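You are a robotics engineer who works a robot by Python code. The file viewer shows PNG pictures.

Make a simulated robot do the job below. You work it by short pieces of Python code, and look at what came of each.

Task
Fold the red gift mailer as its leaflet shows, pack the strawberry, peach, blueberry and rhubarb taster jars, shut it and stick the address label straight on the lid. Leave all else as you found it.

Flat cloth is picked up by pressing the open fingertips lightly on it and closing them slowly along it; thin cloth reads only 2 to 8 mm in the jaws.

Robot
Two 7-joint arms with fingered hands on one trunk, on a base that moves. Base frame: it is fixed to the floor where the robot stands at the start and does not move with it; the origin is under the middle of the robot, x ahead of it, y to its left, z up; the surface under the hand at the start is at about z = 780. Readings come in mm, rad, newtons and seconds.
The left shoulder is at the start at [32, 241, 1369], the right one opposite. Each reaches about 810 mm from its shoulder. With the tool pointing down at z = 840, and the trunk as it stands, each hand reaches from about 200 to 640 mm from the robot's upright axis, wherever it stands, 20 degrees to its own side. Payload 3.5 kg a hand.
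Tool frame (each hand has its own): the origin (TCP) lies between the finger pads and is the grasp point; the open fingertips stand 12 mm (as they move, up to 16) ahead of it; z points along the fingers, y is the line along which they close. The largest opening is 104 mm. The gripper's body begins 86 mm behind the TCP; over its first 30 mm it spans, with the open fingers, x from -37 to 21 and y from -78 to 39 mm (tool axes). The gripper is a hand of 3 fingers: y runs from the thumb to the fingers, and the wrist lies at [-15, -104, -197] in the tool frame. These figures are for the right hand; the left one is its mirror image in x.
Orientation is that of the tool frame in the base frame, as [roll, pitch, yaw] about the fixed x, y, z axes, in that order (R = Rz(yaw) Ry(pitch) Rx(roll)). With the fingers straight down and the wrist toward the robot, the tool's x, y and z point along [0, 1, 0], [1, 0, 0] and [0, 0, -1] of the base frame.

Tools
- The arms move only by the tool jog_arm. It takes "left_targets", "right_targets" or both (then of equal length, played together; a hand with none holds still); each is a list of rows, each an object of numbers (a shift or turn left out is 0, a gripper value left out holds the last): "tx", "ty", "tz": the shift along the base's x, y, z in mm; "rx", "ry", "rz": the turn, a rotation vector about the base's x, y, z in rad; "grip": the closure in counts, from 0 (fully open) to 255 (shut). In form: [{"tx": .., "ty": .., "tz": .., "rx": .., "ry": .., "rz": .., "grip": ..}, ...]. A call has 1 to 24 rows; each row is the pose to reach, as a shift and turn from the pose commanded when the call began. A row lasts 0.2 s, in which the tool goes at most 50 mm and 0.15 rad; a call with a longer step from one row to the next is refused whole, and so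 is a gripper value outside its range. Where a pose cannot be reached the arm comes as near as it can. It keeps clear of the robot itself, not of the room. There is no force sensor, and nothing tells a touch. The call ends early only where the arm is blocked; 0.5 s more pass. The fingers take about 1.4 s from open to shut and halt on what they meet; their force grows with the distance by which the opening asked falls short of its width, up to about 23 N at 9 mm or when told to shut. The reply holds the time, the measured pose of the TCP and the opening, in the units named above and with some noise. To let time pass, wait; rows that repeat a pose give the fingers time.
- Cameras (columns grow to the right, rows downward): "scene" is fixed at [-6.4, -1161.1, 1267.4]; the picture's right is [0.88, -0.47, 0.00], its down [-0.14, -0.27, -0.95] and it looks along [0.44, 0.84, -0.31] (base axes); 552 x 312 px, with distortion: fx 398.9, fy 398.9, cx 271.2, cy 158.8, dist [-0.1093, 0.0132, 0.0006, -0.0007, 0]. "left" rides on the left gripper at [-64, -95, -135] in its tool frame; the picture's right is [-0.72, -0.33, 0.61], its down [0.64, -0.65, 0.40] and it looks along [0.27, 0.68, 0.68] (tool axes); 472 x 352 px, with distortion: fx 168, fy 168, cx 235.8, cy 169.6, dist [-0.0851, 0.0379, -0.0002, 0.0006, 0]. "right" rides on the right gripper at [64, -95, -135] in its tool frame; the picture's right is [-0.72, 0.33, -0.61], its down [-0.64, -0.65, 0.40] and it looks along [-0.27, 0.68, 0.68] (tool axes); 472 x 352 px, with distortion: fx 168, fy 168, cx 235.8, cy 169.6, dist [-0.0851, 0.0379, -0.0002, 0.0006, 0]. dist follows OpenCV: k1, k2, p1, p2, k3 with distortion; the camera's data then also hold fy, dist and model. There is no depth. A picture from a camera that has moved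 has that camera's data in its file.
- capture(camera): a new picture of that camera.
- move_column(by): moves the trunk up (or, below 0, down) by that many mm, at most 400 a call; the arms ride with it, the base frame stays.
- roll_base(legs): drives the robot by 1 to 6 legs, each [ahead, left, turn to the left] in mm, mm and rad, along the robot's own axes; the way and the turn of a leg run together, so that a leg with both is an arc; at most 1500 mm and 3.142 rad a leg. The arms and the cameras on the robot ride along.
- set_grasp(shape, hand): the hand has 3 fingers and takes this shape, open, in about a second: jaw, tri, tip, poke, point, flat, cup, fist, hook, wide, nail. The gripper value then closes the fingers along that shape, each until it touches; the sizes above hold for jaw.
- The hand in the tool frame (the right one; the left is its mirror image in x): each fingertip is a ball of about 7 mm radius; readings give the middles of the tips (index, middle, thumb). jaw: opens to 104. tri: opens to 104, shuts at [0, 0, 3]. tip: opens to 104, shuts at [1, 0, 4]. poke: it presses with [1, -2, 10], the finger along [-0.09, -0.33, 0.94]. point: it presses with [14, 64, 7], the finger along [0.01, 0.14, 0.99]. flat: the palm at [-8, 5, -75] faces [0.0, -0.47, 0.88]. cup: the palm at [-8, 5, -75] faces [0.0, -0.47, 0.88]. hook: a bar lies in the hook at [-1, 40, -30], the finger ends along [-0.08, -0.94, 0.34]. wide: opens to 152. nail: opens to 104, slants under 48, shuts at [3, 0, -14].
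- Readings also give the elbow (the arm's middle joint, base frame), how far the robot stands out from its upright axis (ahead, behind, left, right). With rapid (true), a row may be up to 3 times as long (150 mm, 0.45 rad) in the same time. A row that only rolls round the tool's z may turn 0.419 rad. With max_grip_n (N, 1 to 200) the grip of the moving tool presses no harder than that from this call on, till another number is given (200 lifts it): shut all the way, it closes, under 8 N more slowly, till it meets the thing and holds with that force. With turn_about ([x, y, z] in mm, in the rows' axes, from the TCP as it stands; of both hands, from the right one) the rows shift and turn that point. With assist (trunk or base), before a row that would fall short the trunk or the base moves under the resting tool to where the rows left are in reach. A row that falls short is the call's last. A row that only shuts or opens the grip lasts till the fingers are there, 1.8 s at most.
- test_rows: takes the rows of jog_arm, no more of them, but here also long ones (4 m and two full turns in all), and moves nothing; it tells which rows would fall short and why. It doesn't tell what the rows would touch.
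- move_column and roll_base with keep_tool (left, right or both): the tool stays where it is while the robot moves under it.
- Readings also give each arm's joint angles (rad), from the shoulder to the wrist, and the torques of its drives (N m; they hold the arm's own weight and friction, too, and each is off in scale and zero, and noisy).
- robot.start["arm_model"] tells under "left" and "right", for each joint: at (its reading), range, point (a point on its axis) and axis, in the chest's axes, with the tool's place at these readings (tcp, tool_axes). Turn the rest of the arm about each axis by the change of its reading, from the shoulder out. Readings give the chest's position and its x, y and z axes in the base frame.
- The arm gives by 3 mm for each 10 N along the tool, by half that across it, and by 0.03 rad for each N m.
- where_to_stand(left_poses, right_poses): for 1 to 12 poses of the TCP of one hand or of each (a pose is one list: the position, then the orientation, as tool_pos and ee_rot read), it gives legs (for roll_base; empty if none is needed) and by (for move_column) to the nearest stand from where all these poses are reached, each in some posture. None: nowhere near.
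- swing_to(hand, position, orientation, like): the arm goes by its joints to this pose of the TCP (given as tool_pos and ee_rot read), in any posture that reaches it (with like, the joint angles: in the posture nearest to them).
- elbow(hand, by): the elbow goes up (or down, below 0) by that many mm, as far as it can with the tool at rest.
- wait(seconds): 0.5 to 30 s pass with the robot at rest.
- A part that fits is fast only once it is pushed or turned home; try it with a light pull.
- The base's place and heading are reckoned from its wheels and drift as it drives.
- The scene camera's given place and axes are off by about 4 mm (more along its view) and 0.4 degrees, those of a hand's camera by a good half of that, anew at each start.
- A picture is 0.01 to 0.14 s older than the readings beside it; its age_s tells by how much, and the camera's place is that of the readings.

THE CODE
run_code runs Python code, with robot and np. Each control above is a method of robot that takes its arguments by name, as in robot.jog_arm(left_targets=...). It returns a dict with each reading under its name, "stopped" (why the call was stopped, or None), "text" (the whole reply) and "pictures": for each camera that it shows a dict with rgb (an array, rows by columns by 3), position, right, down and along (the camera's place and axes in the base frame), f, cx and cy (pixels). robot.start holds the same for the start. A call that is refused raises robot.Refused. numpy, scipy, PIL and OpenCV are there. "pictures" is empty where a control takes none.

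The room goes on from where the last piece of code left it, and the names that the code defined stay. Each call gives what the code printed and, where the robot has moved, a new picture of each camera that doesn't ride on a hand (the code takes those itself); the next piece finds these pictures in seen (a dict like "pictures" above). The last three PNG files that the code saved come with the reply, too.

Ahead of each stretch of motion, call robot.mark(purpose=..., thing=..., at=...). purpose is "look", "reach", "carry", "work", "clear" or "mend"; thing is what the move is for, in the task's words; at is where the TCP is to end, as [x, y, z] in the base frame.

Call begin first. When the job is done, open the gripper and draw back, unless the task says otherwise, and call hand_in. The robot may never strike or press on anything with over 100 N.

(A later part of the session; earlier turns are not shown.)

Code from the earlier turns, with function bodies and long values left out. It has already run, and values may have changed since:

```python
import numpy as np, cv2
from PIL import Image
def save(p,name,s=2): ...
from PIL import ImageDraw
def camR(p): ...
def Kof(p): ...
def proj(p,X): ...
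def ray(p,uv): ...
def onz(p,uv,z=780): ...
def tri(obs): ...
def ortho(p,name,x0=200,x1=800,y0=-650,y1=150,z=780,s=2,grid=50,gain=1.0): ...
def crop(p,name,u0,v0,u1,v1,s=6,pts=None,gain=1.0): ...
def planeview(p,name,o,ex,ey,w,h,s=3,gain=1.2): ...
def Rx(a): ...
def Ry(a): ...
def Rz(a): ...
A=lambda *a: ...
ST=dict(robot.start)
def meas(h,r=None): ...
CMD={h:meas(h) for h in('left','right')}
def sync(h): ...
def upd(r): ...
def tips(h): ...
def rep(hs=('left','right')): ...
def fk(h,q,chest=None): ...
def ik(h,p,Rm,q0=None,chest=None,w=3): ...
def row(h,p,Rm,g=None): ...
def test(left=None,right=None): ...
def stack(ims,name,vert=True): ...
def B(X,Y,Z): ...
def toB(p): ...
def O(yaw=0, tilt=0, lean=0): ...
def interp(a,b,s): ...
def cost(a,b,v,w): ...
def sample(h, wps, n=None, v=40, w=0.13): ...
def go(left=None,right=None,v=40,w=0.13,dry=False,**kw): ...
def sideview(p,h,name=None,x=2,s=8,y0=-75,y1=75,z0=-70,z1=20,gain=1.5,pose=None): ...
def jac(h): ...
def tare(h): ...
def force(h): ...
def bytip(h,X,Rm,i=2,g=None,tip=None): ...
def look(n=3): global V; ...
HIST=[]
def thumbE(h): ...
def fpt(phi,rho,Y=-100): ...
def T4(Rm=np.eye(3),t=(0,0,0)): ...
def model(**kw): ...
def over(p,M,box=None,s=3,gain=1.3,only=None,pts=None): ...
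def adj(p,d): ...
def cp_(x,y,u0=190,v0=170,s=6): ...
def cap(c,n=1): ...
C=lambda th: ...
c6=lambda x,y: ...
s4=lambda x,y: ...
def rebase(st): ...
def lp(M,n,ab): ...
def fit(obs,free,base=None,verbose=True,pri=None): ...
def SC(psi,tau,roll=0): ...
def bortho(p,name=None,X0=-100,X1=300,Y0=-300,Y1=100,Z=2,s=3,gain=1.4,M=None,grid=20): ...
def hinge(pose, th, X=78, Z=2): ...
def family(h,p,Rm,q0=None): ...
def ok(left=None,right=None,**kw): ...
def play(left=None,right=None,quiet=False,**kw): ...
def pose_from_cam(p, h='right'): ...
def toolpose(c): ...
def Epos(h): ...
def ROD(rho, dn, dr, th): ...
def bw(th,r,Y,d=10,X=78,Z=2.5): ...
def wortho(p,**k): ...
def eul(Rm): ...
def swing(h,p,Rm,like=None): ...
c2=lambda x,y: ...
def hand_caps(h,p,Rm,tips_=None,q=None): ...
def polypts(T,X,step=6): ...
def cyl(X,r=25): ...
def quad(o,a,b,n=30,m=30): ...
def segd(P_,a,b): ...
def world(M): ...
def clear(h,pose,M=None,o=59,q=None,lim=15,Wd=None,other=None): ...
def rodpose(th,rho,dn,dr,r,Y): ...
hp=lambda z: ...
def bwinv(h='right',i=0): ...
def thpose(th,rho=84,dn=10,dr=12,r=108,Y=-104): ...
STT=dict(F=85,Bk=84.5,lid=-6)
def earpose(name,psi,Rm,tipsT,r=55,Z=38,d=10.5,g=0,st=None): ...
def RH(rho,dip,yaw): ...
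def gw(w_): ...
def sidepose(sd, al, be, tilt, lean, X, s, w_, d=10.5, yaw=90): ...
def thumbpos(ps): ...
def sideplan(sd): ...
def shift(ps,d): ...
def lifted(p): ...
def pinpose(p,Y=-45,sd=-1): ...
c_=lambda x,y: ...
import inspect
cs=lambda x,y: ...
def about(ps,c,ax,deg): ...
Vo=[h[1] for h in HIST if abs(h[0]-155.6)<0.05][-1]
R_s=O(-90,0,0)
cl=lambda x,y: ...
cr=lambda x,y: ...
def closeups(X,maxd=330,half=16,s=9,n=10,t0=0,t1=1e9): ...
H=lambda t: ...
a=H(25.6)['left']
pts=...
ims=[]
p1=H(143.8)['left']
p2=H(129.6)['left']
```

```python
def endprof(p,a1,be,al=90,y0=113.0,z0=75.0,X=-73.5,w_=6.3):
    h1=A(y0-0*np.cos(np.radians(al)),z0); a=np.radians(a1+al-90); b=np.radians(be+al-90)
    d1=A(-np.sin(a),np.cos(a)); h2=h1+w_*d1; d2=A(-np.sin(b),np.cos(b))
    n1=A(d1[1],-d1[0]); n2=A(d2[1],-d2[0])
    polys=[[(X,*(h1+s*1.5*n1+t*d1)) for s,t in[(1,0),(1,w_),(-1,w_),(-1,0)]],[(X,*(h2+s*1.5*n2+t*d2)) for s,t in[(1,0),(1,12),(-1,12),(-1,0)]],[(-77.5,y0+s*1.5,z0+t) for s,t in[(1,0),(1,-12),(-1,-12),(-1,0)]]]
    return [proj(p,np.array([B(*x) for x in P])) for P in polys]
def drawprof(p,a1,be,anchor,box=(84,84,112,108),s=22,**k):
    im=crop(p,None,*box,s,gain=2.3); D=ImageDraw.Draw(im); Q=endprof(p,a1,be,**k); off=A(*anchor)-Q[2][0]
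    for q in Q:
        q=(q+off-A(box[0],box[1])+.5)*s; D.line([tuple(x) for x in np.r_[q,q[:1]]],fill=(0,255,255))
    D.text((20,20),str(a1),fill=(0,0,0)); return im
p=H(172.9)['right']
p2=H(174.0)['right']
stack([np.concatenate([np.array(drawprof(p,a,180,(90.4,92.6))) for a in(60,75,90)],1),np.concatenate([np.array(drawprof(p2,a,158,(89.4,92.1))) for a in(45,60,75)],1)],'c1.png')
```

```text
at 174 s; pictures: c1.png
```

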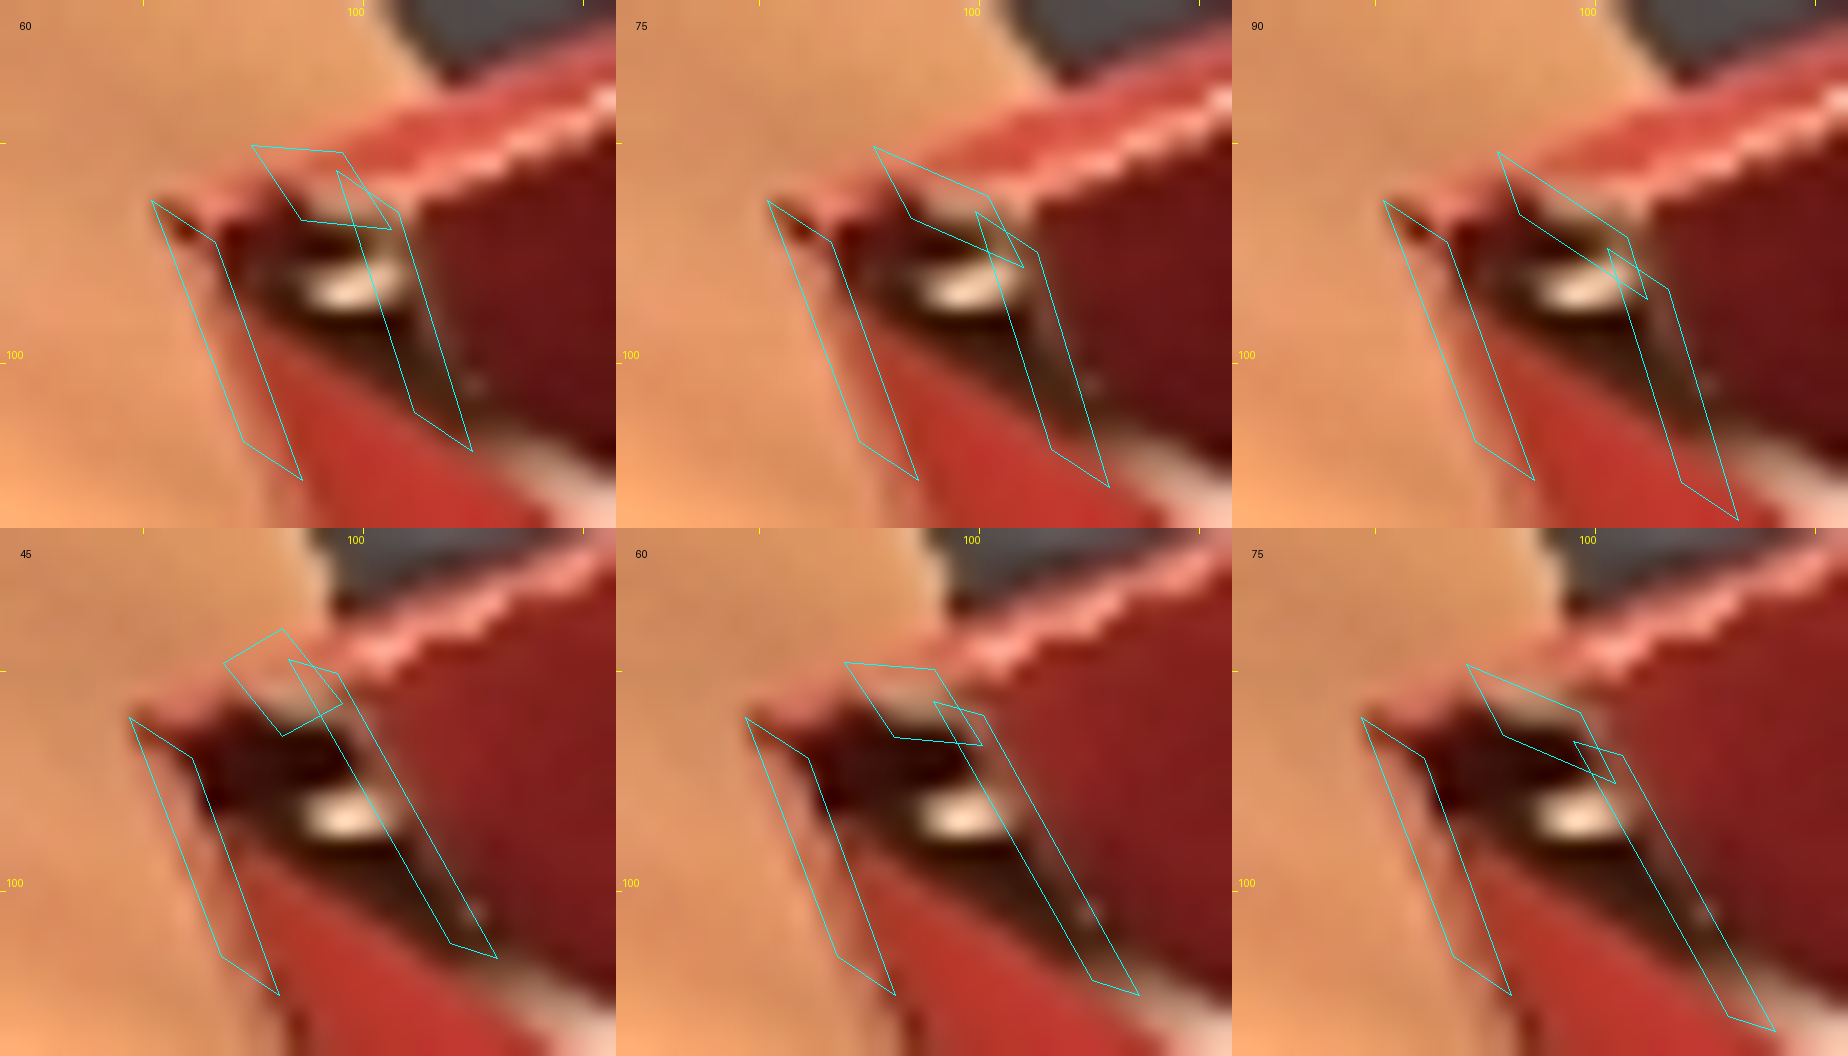

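```python
STT.update(Bk=88,lid=-2,F=90)
Ml=model(**{**STT,'SL':90,'IL':180,'y':-2})
pl=(B(-52,109.5,37),R_s,255)
lc=hand_caps('left',pl[0],pl[1],11)
for Xr,yw,ln in [(15,80,0),(20,80,0),(20,85,5),(20,85,-5),(25,75,0)]:
    Rr=O(yw,0,ln); pr=bytip('right',B(Xr,108,85),Rr,tip=(-2.5,7,4))
    q=ik('right',pr[0],pr[1],np.array(ST['right_joint angles']))
    q=q[0] if isinstance(q,tuple) else q
    print(Xr,yw,ln,np.round(q,2),clear('right',pr,Ml,o=7,q=q,lim=20,other=lc))
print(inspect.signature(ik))
```

```text
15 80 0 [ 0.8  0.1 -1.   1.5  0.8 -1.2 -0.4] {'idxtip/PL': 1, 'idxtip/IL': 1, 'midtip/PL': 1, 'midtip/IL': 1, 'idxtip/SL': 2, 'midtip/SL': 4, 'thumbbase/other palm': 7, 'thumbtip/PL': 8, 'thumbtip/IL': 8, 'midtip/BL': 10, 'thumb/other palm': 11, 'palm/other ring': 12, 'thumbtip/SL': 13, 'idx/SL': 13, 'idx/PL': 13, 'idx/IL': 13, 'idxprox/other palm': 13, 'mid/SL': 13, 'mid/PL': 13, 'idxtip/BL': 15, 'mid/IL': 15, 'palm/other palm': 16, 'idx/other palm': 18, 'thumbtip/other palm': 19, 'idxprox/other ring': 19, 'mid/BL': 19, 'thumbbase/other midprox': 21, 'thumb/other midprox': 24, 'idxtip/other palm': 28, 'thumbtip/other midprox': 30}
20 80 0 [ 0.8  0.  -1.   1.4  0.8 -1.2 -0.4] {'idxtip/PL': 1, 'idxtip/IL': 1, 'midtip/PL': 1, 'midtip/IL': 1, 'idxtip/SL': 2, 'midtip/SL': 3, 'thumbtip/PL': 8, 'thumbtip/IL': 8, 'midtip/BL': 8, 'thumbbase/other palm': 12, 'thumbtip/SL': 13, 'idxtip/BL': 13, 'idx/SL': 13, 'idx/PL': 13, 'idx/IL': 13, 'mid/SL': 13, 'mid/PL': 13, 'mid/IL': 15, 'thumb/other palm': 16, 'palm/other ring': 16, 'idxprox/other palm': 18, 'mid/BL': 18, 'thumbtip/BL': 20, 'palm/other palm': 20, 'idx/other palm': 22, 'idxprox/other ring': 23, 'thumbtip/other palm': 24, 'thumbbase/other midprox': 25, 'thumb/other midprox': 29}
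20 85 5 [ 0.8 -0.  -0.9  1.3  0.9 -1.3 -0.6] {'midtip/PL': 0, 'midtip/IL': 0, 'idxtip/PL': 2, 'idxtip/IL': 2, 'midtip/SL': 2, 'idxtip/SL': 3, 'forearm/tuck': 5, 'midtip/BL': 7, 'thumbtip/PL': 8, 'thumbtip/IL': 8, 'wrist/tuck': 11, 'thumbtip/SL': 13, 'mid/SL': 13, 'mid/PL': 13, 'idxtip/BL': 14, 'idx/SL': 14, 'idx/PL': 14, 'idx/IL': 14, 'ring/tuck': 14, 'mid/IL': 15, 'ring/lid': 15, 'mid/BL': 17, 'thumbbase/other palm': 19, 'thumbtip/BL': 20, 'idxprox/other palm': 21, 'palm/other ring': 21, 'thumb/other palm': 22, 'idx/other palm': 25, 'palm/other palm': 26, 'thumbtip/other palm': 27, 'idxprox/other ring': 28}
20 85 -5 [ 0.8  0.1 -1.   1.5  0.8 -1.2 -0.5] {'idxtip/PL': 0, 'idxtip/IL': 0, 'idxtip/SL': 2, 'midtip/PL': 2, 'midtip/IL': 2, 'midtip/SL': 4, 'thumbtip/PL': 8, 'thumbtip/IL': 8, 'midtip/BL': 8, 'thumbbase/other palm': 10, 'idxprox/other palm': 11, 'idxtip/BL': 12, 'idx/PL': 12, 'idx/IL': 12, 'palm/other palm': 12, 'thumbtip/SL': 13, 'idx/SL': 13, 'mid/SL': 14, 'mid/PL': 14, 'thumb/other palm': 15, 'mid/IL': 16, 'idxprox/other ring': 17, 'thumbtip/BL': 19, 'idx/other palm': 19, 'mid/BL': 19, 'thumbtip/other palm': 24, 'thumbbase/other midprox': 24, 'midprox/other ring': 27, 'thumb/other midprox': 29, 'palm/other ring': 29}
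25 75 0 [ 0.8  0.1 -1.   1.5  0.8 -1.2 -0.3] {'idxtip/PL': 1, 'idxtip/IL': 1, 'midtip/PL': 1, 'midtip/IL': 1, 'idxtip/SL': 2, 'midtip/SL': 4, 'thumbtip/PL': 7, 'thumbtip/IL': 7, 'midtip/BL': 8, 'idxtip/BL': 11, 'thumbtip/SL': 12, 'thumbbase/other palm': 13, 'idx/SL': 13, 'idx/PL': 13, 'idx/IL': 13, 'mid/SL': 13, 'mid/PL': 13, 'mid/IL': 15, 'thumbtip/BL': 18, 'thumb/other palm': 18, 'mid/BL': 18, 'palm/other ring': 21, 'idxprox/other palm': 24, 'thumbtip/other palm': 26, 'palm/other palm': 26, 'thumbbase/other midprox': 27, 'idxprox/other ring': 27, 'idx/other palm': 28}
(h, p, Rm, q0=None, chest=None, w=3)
at 174 s; pictures: none, as the robot has not moved
```

```python
robot.mark(purpose='mend',thing='left inner panel, hold it shut lightly',at=[float(x) for x in pl[0]])
play(left=[(B(-47,104,34),R_s,gw(26)),(B(-50,107,36),R_s,gw(18)),pl,pl],max_grip_n=8)
Rr=O(80,0,-2); TIPC=(-2.5,7,4)
p0=CMD['right']
wps=[(p0[0]+A(0,0,6),p0[1],gw(22)),(p0[0]+A(0,0,60),p0[1],gw(22)),(B(-25,30,125),O(45,0,-10),200),bytip('right',B(26,100,112),Rr,tip=TIPC,g=255),bytip('right',B(26,108,96),Rr,tip=TIPC,g=255)]
print(ok(right=wps))
for ps in sample('right',wps):
    print(toB(ps[0]).round(),clear('right',ps,Ml,o=7+max(0,103.6-.41*ps[2])/2,lim=8,other=hand_caps('left',*meas('left'),11)))
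look()
stack([crop(V['left'],None,130,60,310,270,5,gain=1.5), crop(V['right'],None,70,10,230,170,6,gain=1.8)],'b3.png',False)
```

```text
t 176.4 stopped None
left [ 378.4 -146.3  816.5] err [ 2.6  1.5 -0.5] [ 0.1 -0.   0.2] w 21.4 q [0.8, 0.77, -1.22, 1.83, -1.79, 0.94, 2.37] tq [9.52, 1.55, 5.61, 2.94, 0.47, -0.56, -0.02] elb [227.4, 175.1, 1066.6]
   tips [[371.9, -161.8, 813.3], [388.9, -162.6, 813.9], [377.6, -135.8, 815.5]]
True
[-76. -43.  78.] {'thumbtip/F': 7}
[-73. -38. 101.] {}
[-66. -28. 105.] {}
[-58. -17. 108.] {}
[-51.  -7. 112.] {}
[-43.   4. 116.] {}
[-36.  14. 119.] {}
[-29.  25. 123.] {'idx/other palm': 16, 'idxtip/other palm': 17}
[-20.  36. 124.] {'idx/other palm': 7, 'idxtip/other palm': 8, 'idxtip/other midprox': 15, 'idx/other midprox': 16, 'idxprox/other palm': 16}
[-11.  49. 122.] {'idx/other palm': 2, 'idxtip/other palm': 3, 'idxtip/other midprox': 13, 'idxprox/other palm': 13, 'idx/other midprox': 14}
[ -2.  62. 120.] {'idxtip/other palm': 4, 'idx/other palm': 4, 'idxprox/other palm': 12, 'thumbtip/other palm': 13, 'thumb/other palm': 16, 'idxtip/other midprox': 17, 'idx/other midprox': 17}
[  8.  74. 119.] {'idx/other palm': 9, 'idxtip/other palm': 10, 'thumbtip/other palm': 12, 'thumb/other palm': 13, 'idxprox/other palm': 14}
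[ 17.  87. 117.] {'thumb/other palm': 17, 'idx/other palm': 17}
[ 22. 102. 100.] {'palm/other ring': 17}
at 176 s; pictures: scene, b3.png
```

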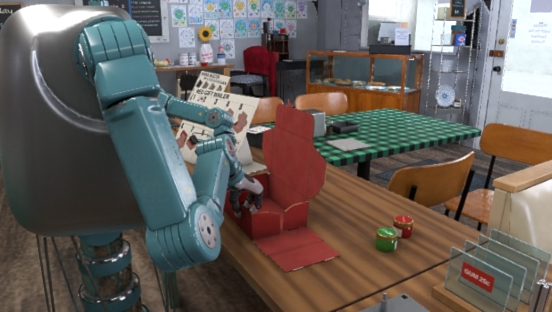

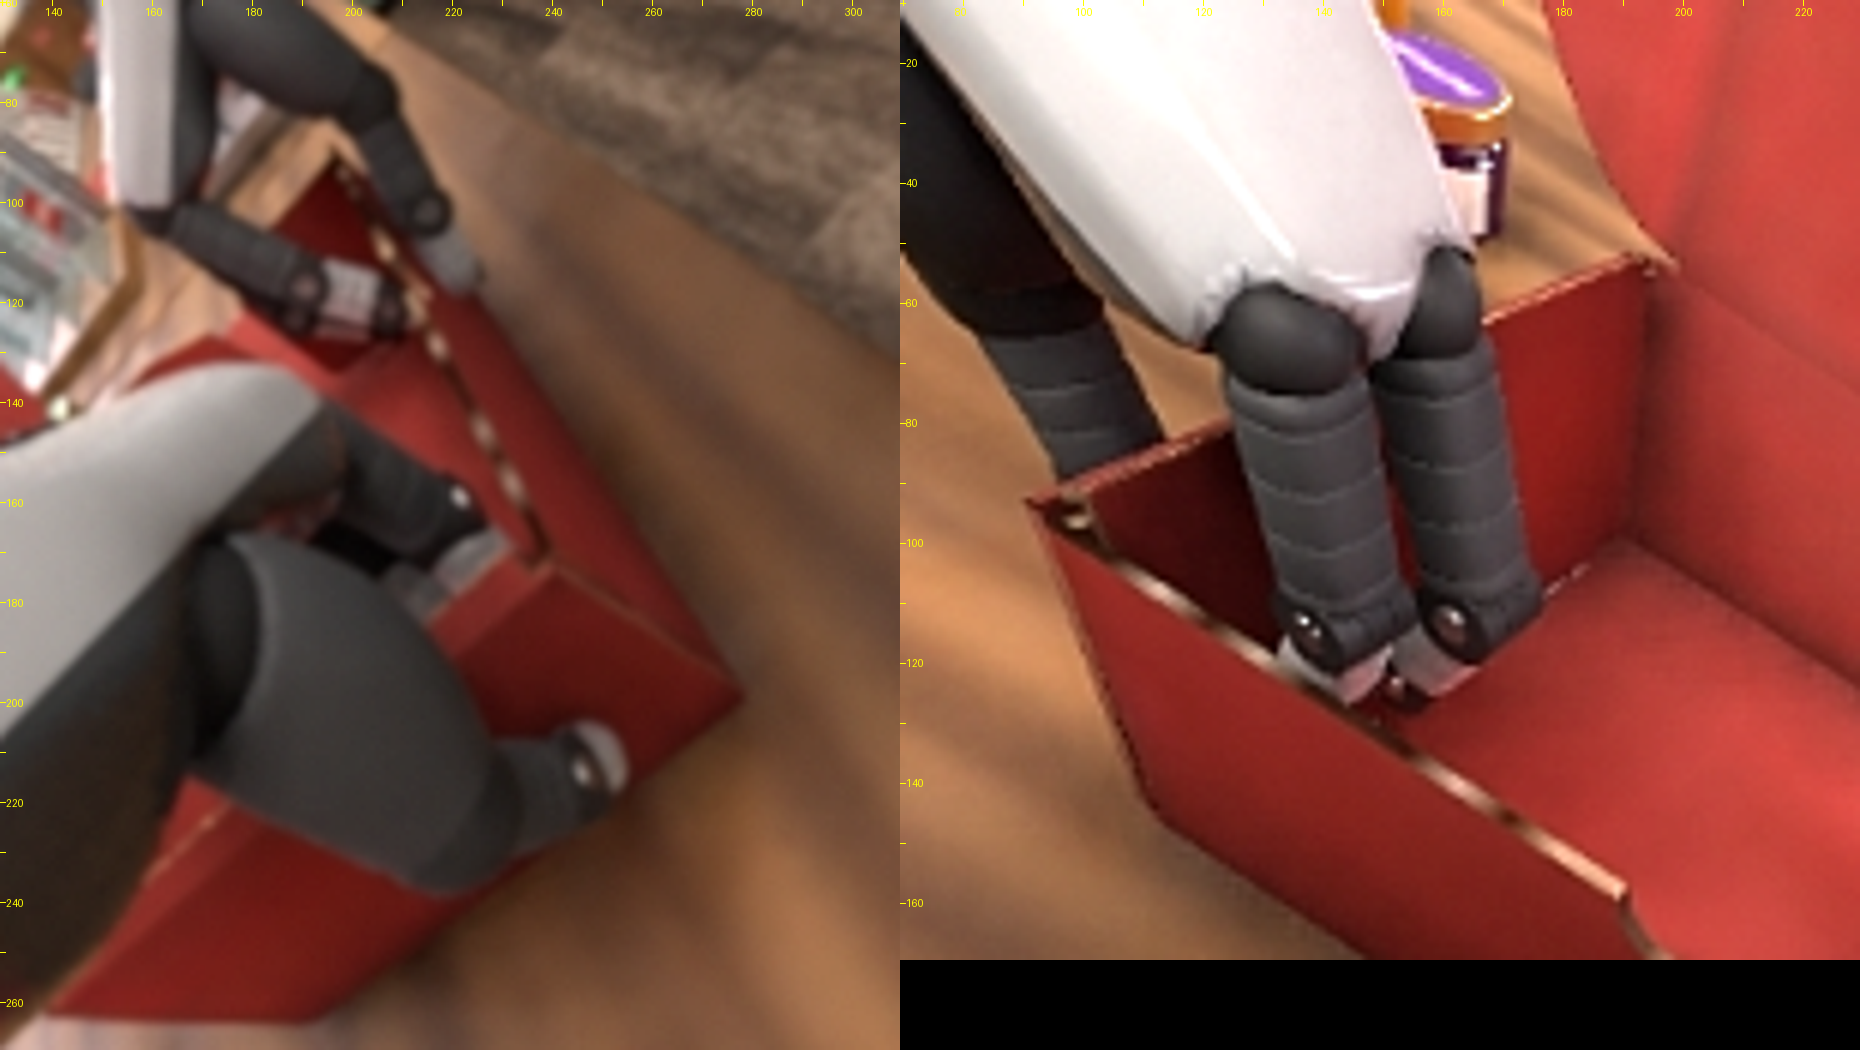

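```python
wps=[(p0[0]+A(0,0,5),p0[1],gw(22)),(p0[0]+A(2,0,58),p0[1],gw(22)),(B(-10,-10,118),O(45,0,-10),230),(B(22,50,118),O(72,0,-4),255),bytip('right',B(26,100,108),Rr,tip=TIPC,g=255),bytip('right',B(26,108,96),Rr,tip=TIPC,g=255)]
assert ok(right=wps)
bad=[(toB(ps[0]).round(),c) for ps in sample('right',wps) for c in [clear('right',ps,Ml,o=7+max(0,103.6-.41*ps[2])/2,lim=3,other=hand_caps('left',*meas('left'),11))] if c]
print(bad)
robot.mark(purpose='reach',thing='spine of the left side wall',at=[float(x) for x in wps[-1][0]])
play(right=[wps[0]],quiet=True,max_grip_n=200)
go(right=wps[1:])
rep(['left'])
look()
stack([over(V['left'],Ml,(130,60,310,270),5,only=['SL','PL']), over(V['right'],Ml,(130,90,330,300),5,only=['SL','PL','IL'])],'b3.png',False)
```

```text
[]
t 181.3 stopped None
right [ 450.1 -158.3  880.4] err [ 0.4 -0.7  0.5] [-0.1 -0.1  0. ] w 0.1 q [0.95, 0.11, -1.15, 1.48, 0.94, -1.12, -0.26] tq [11.21, -2.6, 4.55, 4.22, 0.16, 0.67, 0.15] elb [306.6, -505.0, 1046.5]
   tips [[446.0, -152.9, 876.5], [460.3, -159.3, 877.0], [450.8, -160.0, 879.1]]
t 181.3 stopped None
left [ 378.2 -148.2  816.8] err [ 2.4 -0.4 -0.2] [-0.   0.   0.2] w 10.6 q [0.81, 0.77, -1.22, 1.84, -1.79, 0.94, 2.38] tq [8.44, 2.87, 5.19, 2.4, 0.45, -0.31, -0.04] elb [225.7, 177.3, 1067.0]
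   tips [[371.1, -160.1, 813.8], [388.8, -162.3, 814.4], [377.3, -139.8, 814.8]]
at 181 s; pictures: scene, b3.png
```

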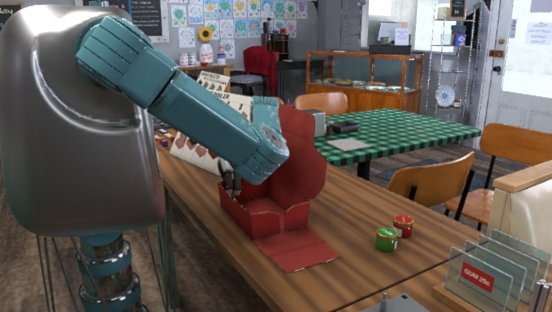

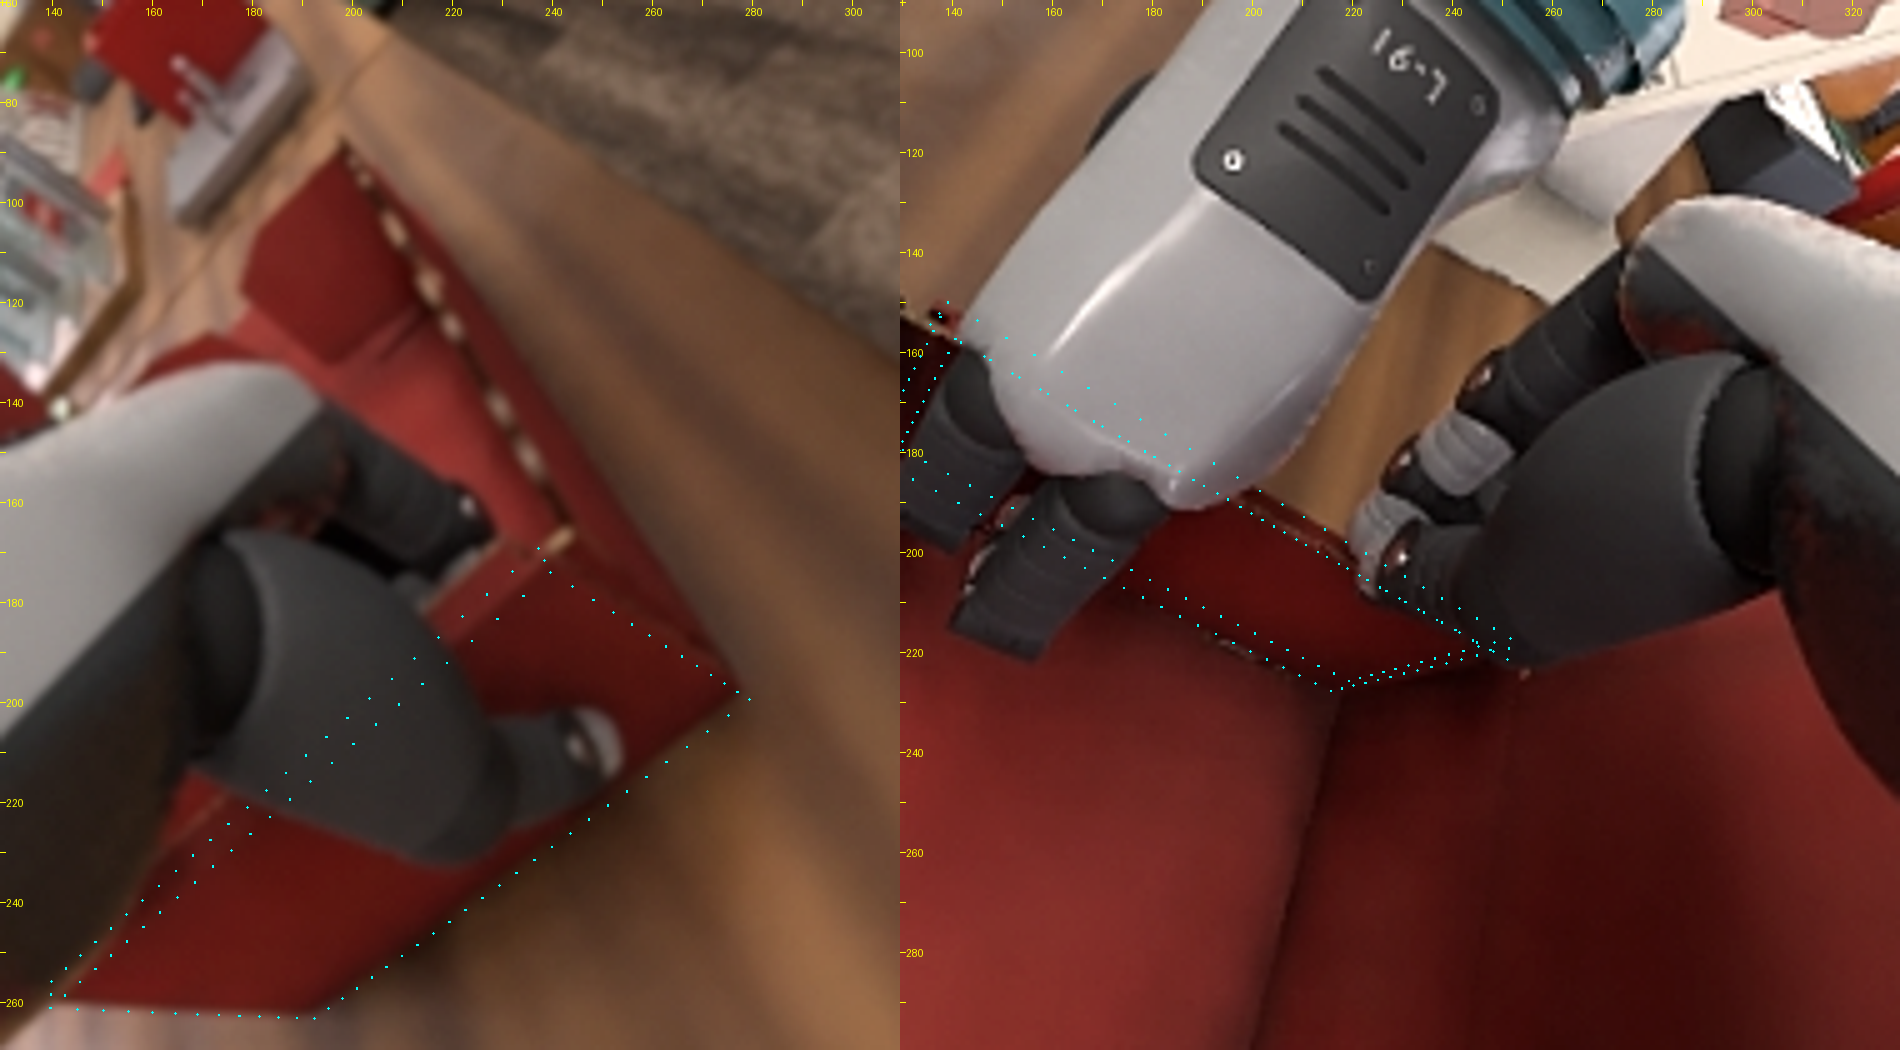

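```python
L_,R_=V['left'],V['right']
crop(R_,'c1.png',170,170,270,240,14,gain=2.0)
print([toB(t).round(1) for t in tips('right')],[toB(t).round(1) for t in tips('left')])
cl=lambda x,y:A(130+x/5-.5,60+y/5-.5); cr=lambda x,y:A(130+(x-900)/5-.5,90+y/5-.5)
print(toB(onz(R_,cr(1310,514),856)),toB(onz(R_,cr(1300,526),858.5)),toB(onz(R_,cr(1340,692),783)))
print(toB(onz(L_,cl(741,692),780)),toB(onz(L_,cl(314,1018),780)),toB(onz(L_,cl(549,556),855)),toB(onz(L_,cl(503,540),858.5)),toB(onz(L_,cl(45,1000),855)))
```

```text
[array([ 18.4, 106.2,  96.5]), array([ 32.8, 100.2,  97. ]), array([23.3, 99.2, 99.1])] [array([-56.3,  97. ,  33.8]), array([-38.6,  95.3,  34.4]), array([-50.7, 117.5,  34.8])]
[ 10.4 115.6  76. ] [  7.9 110.   78.5] [ 73.7 108.6   3. ]
[-76.1 110.6   0. ] [ 78.4 113.1   0. ] [-77.7 110.   75. ] [-72.8 103.2  78.5] [ 81.6 110.   75. ]
at 181 s; pictures: c1.png
```

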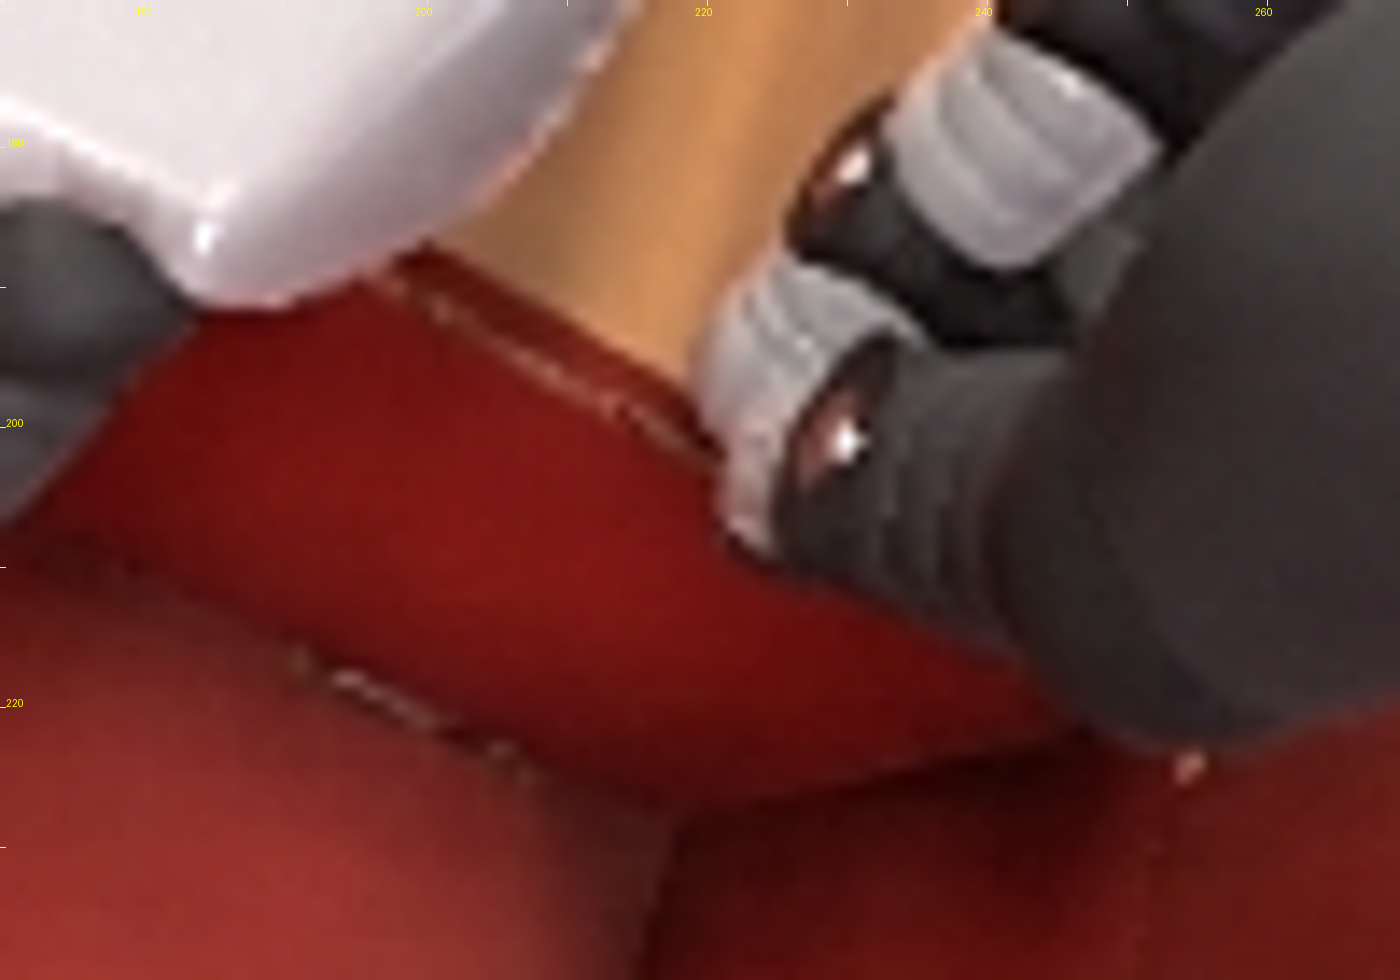

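```python
c14=lambda x,y:A(170+x/14-.5,170+y/14-.5)
for z in (855,858,861):
    print(z,[toB(onz(R_,u,z)).round(1) for u in [c14(380,278),c14(700,460),c14(425,243),c14(690,390),cr(935,304)]])
print('bottom edge',[toB(onz(R_,u,783)).round(1) for u in [c14(40,545),c14(345,680),c14(505,752),c14(670,812)]])
stack([crop(R_,None,110,130,270,240,8,gain=2.0,pts=list(tips('right'))+list(tips('left')))],'c1.png')
print(R_['position'],toB(R_['position']))
```

```text
855 [array([ -7.3, 109.6,  75. ]), array([ 24.9, 109.9,  75. ]), array([ -4.9, 114.5,  75. ]), array([ 22. , 115.3,  75. ]), array([-78.8, 112.8,  75. ])]
858 [array([ -8.3, 108. ,  78. ]), array([ 23.3, 108.3,  78. ]), array([ -6. , 112.7,  78. ]), array([ 20.5, 113.5,  78. ]), array([-78.4, 111.1,  78. ])]
861 [array([ -9.4, 106.3,  81. ]), array([ 21.6, 106.6,  81. ]), array([ -7.1, 110.9,  81. ]), array([ 18.9, 111.7,  81. ]), array([-78.1, 109.4,  81. ])]
bottom edge [array([ -5. , 104.7,   3. ]), array([ 30.5, 106.3,   3. ]), array([ 51.1, 107. ,   3. ]), array([ 73.3, 109.1,   3. ])]
[ 363.7 -236.7 1014.4] [-61.7  20.3 234.4]
at 181 s; pictures: c1.png
```

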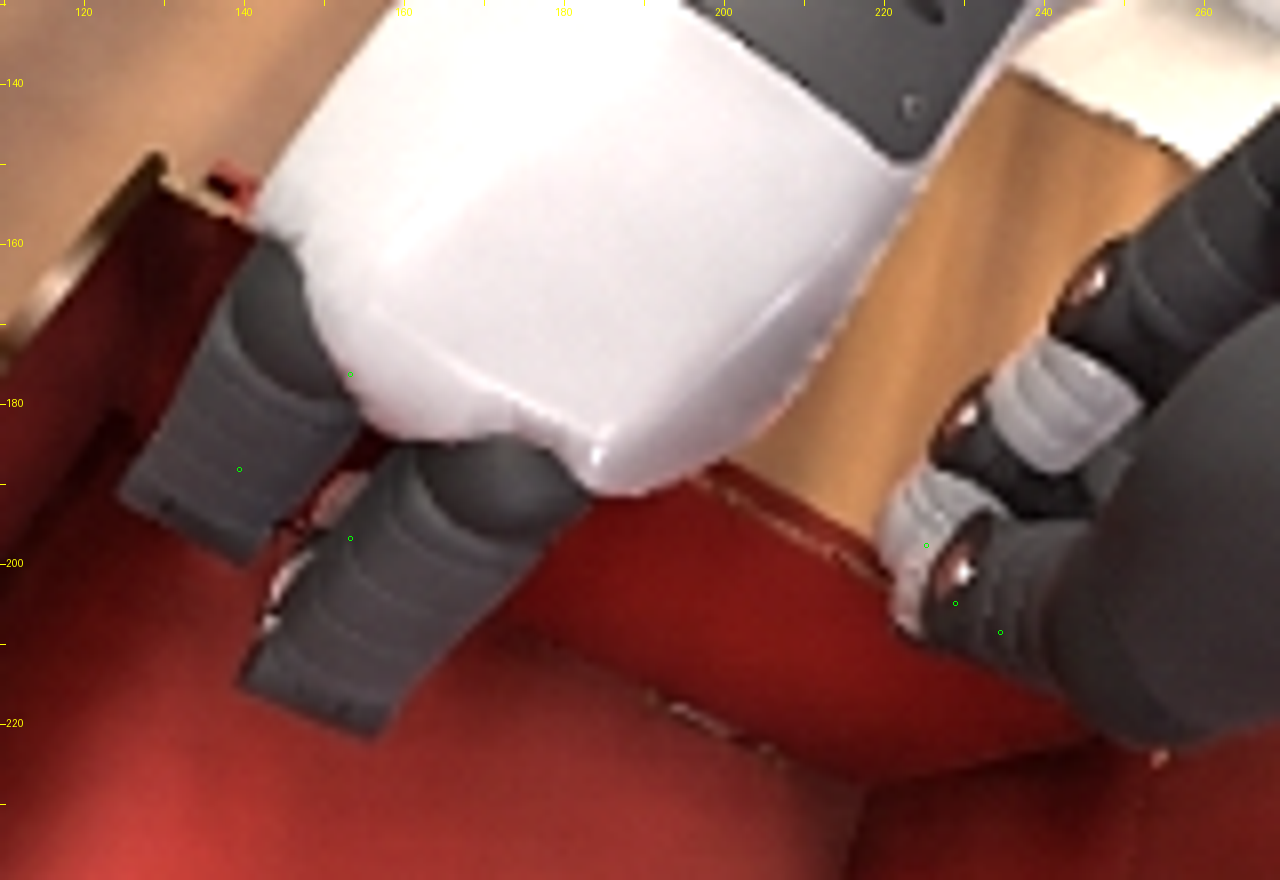

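```python
tare('right')
pz=CMD['right']+(255,)
robot.mark(purpose='work',thing='spine of the left side wall, press the tabs into the slots',at=[float(x) for x in shift(pz,(0,2.5,-21))[0]])
play(right=[shift(pz,(0,2.5,-7)),shift(pz,(0,2.5,-12)),shift(pz,(0,2.5,-17)),shift(pz,(0,2.5,-21))])
rep(['left']); print(force('right'),[toB(t).round(1) for t in tips('right')])
look()
stack([crop(V['right'],None,110,130,270,250,6,gain=2.0),crop(V['left'],None,130,60,310,270,4,gain=1.6)],'c1.png',False)
```

```text
t 182.6 stopped None
right [ 452.5 -153.3  868. ] err [2.7 1.8 9.1] [ 0.6 -0.5 -0.2] w 0.1 q [0.93, 0.1, -1.16, 1.44, 0.92, -1.08, -0.28] tq [4.66, 0.13, -0.63, -0.19, 0.03, -1.46, 0.02] elb [299.9, -502.6, 1042.8]
   tips [[444.3, -148.0, 865.0], [461.2, -157.8, 868.1], [451.5, -155.0, 867.3]]
t 182.6 stopped None
left [ 378.1 -148.   816.6] err [ 2.3 -0.2 -0.4] [-0.  -0.1  0.2] w 10.5 q [0.8, 0.77, -1.22, 1.84, -1.79, 0.94, 2.38] tq [8.71, 2.04, 4.7, 3.17, 0.58, -0.12, 0.06] elb [225.7, 177.3, 1067.0]
   tips [[371.0, -159.9, 813.6], [388.7, -162.1, 814.2], [377.2, -139.6, 814.6]]
[ 1.1 -1.  16.7] [array([ 16.5, 111.1,  85. ]), array([ 33.6, 101.7,  88.1]), array([ 23.8, 104.2,  87.3])]
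at 183 s; pictures: scene, c1.png
```

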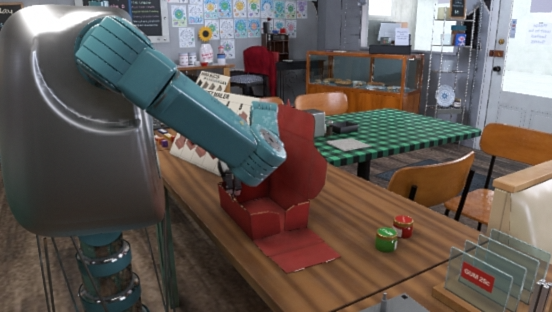

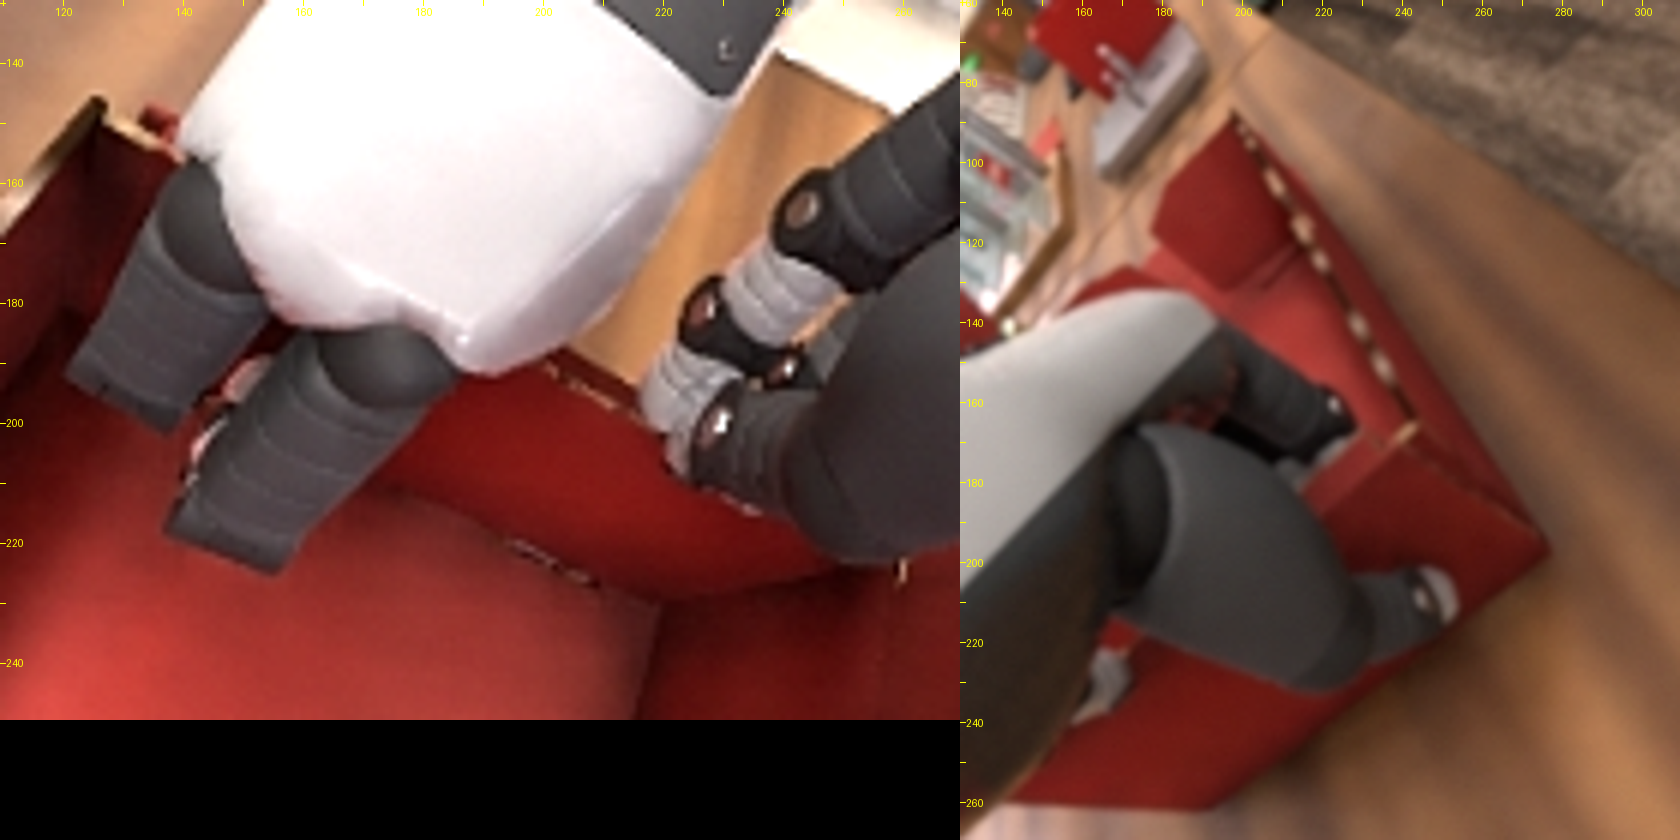

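```python
Vb=HIST[-2][1]
stack([crop(Vb['right'],None,175,200,230,240,17,gain=2.4),crop(V['right'],None,177,202,232,242,17,gain=2.4)],'c1.png',False)
stack([crop(Vb['left'],None,215,150,260,195,20,gain=2.),crop(V['left'],None,215,150,260,195,20,gain=2.)],'c2.png',False)
stack([crop(Vb['scene'],None,210,170,290,250,11,gain=1.7),crop(V['scene'],None,210,170,290,250,11,gain=1.7)],'c3.png',False)
```

```text
at 183 s; pictures: c1.png, c2.png, c3.png
```

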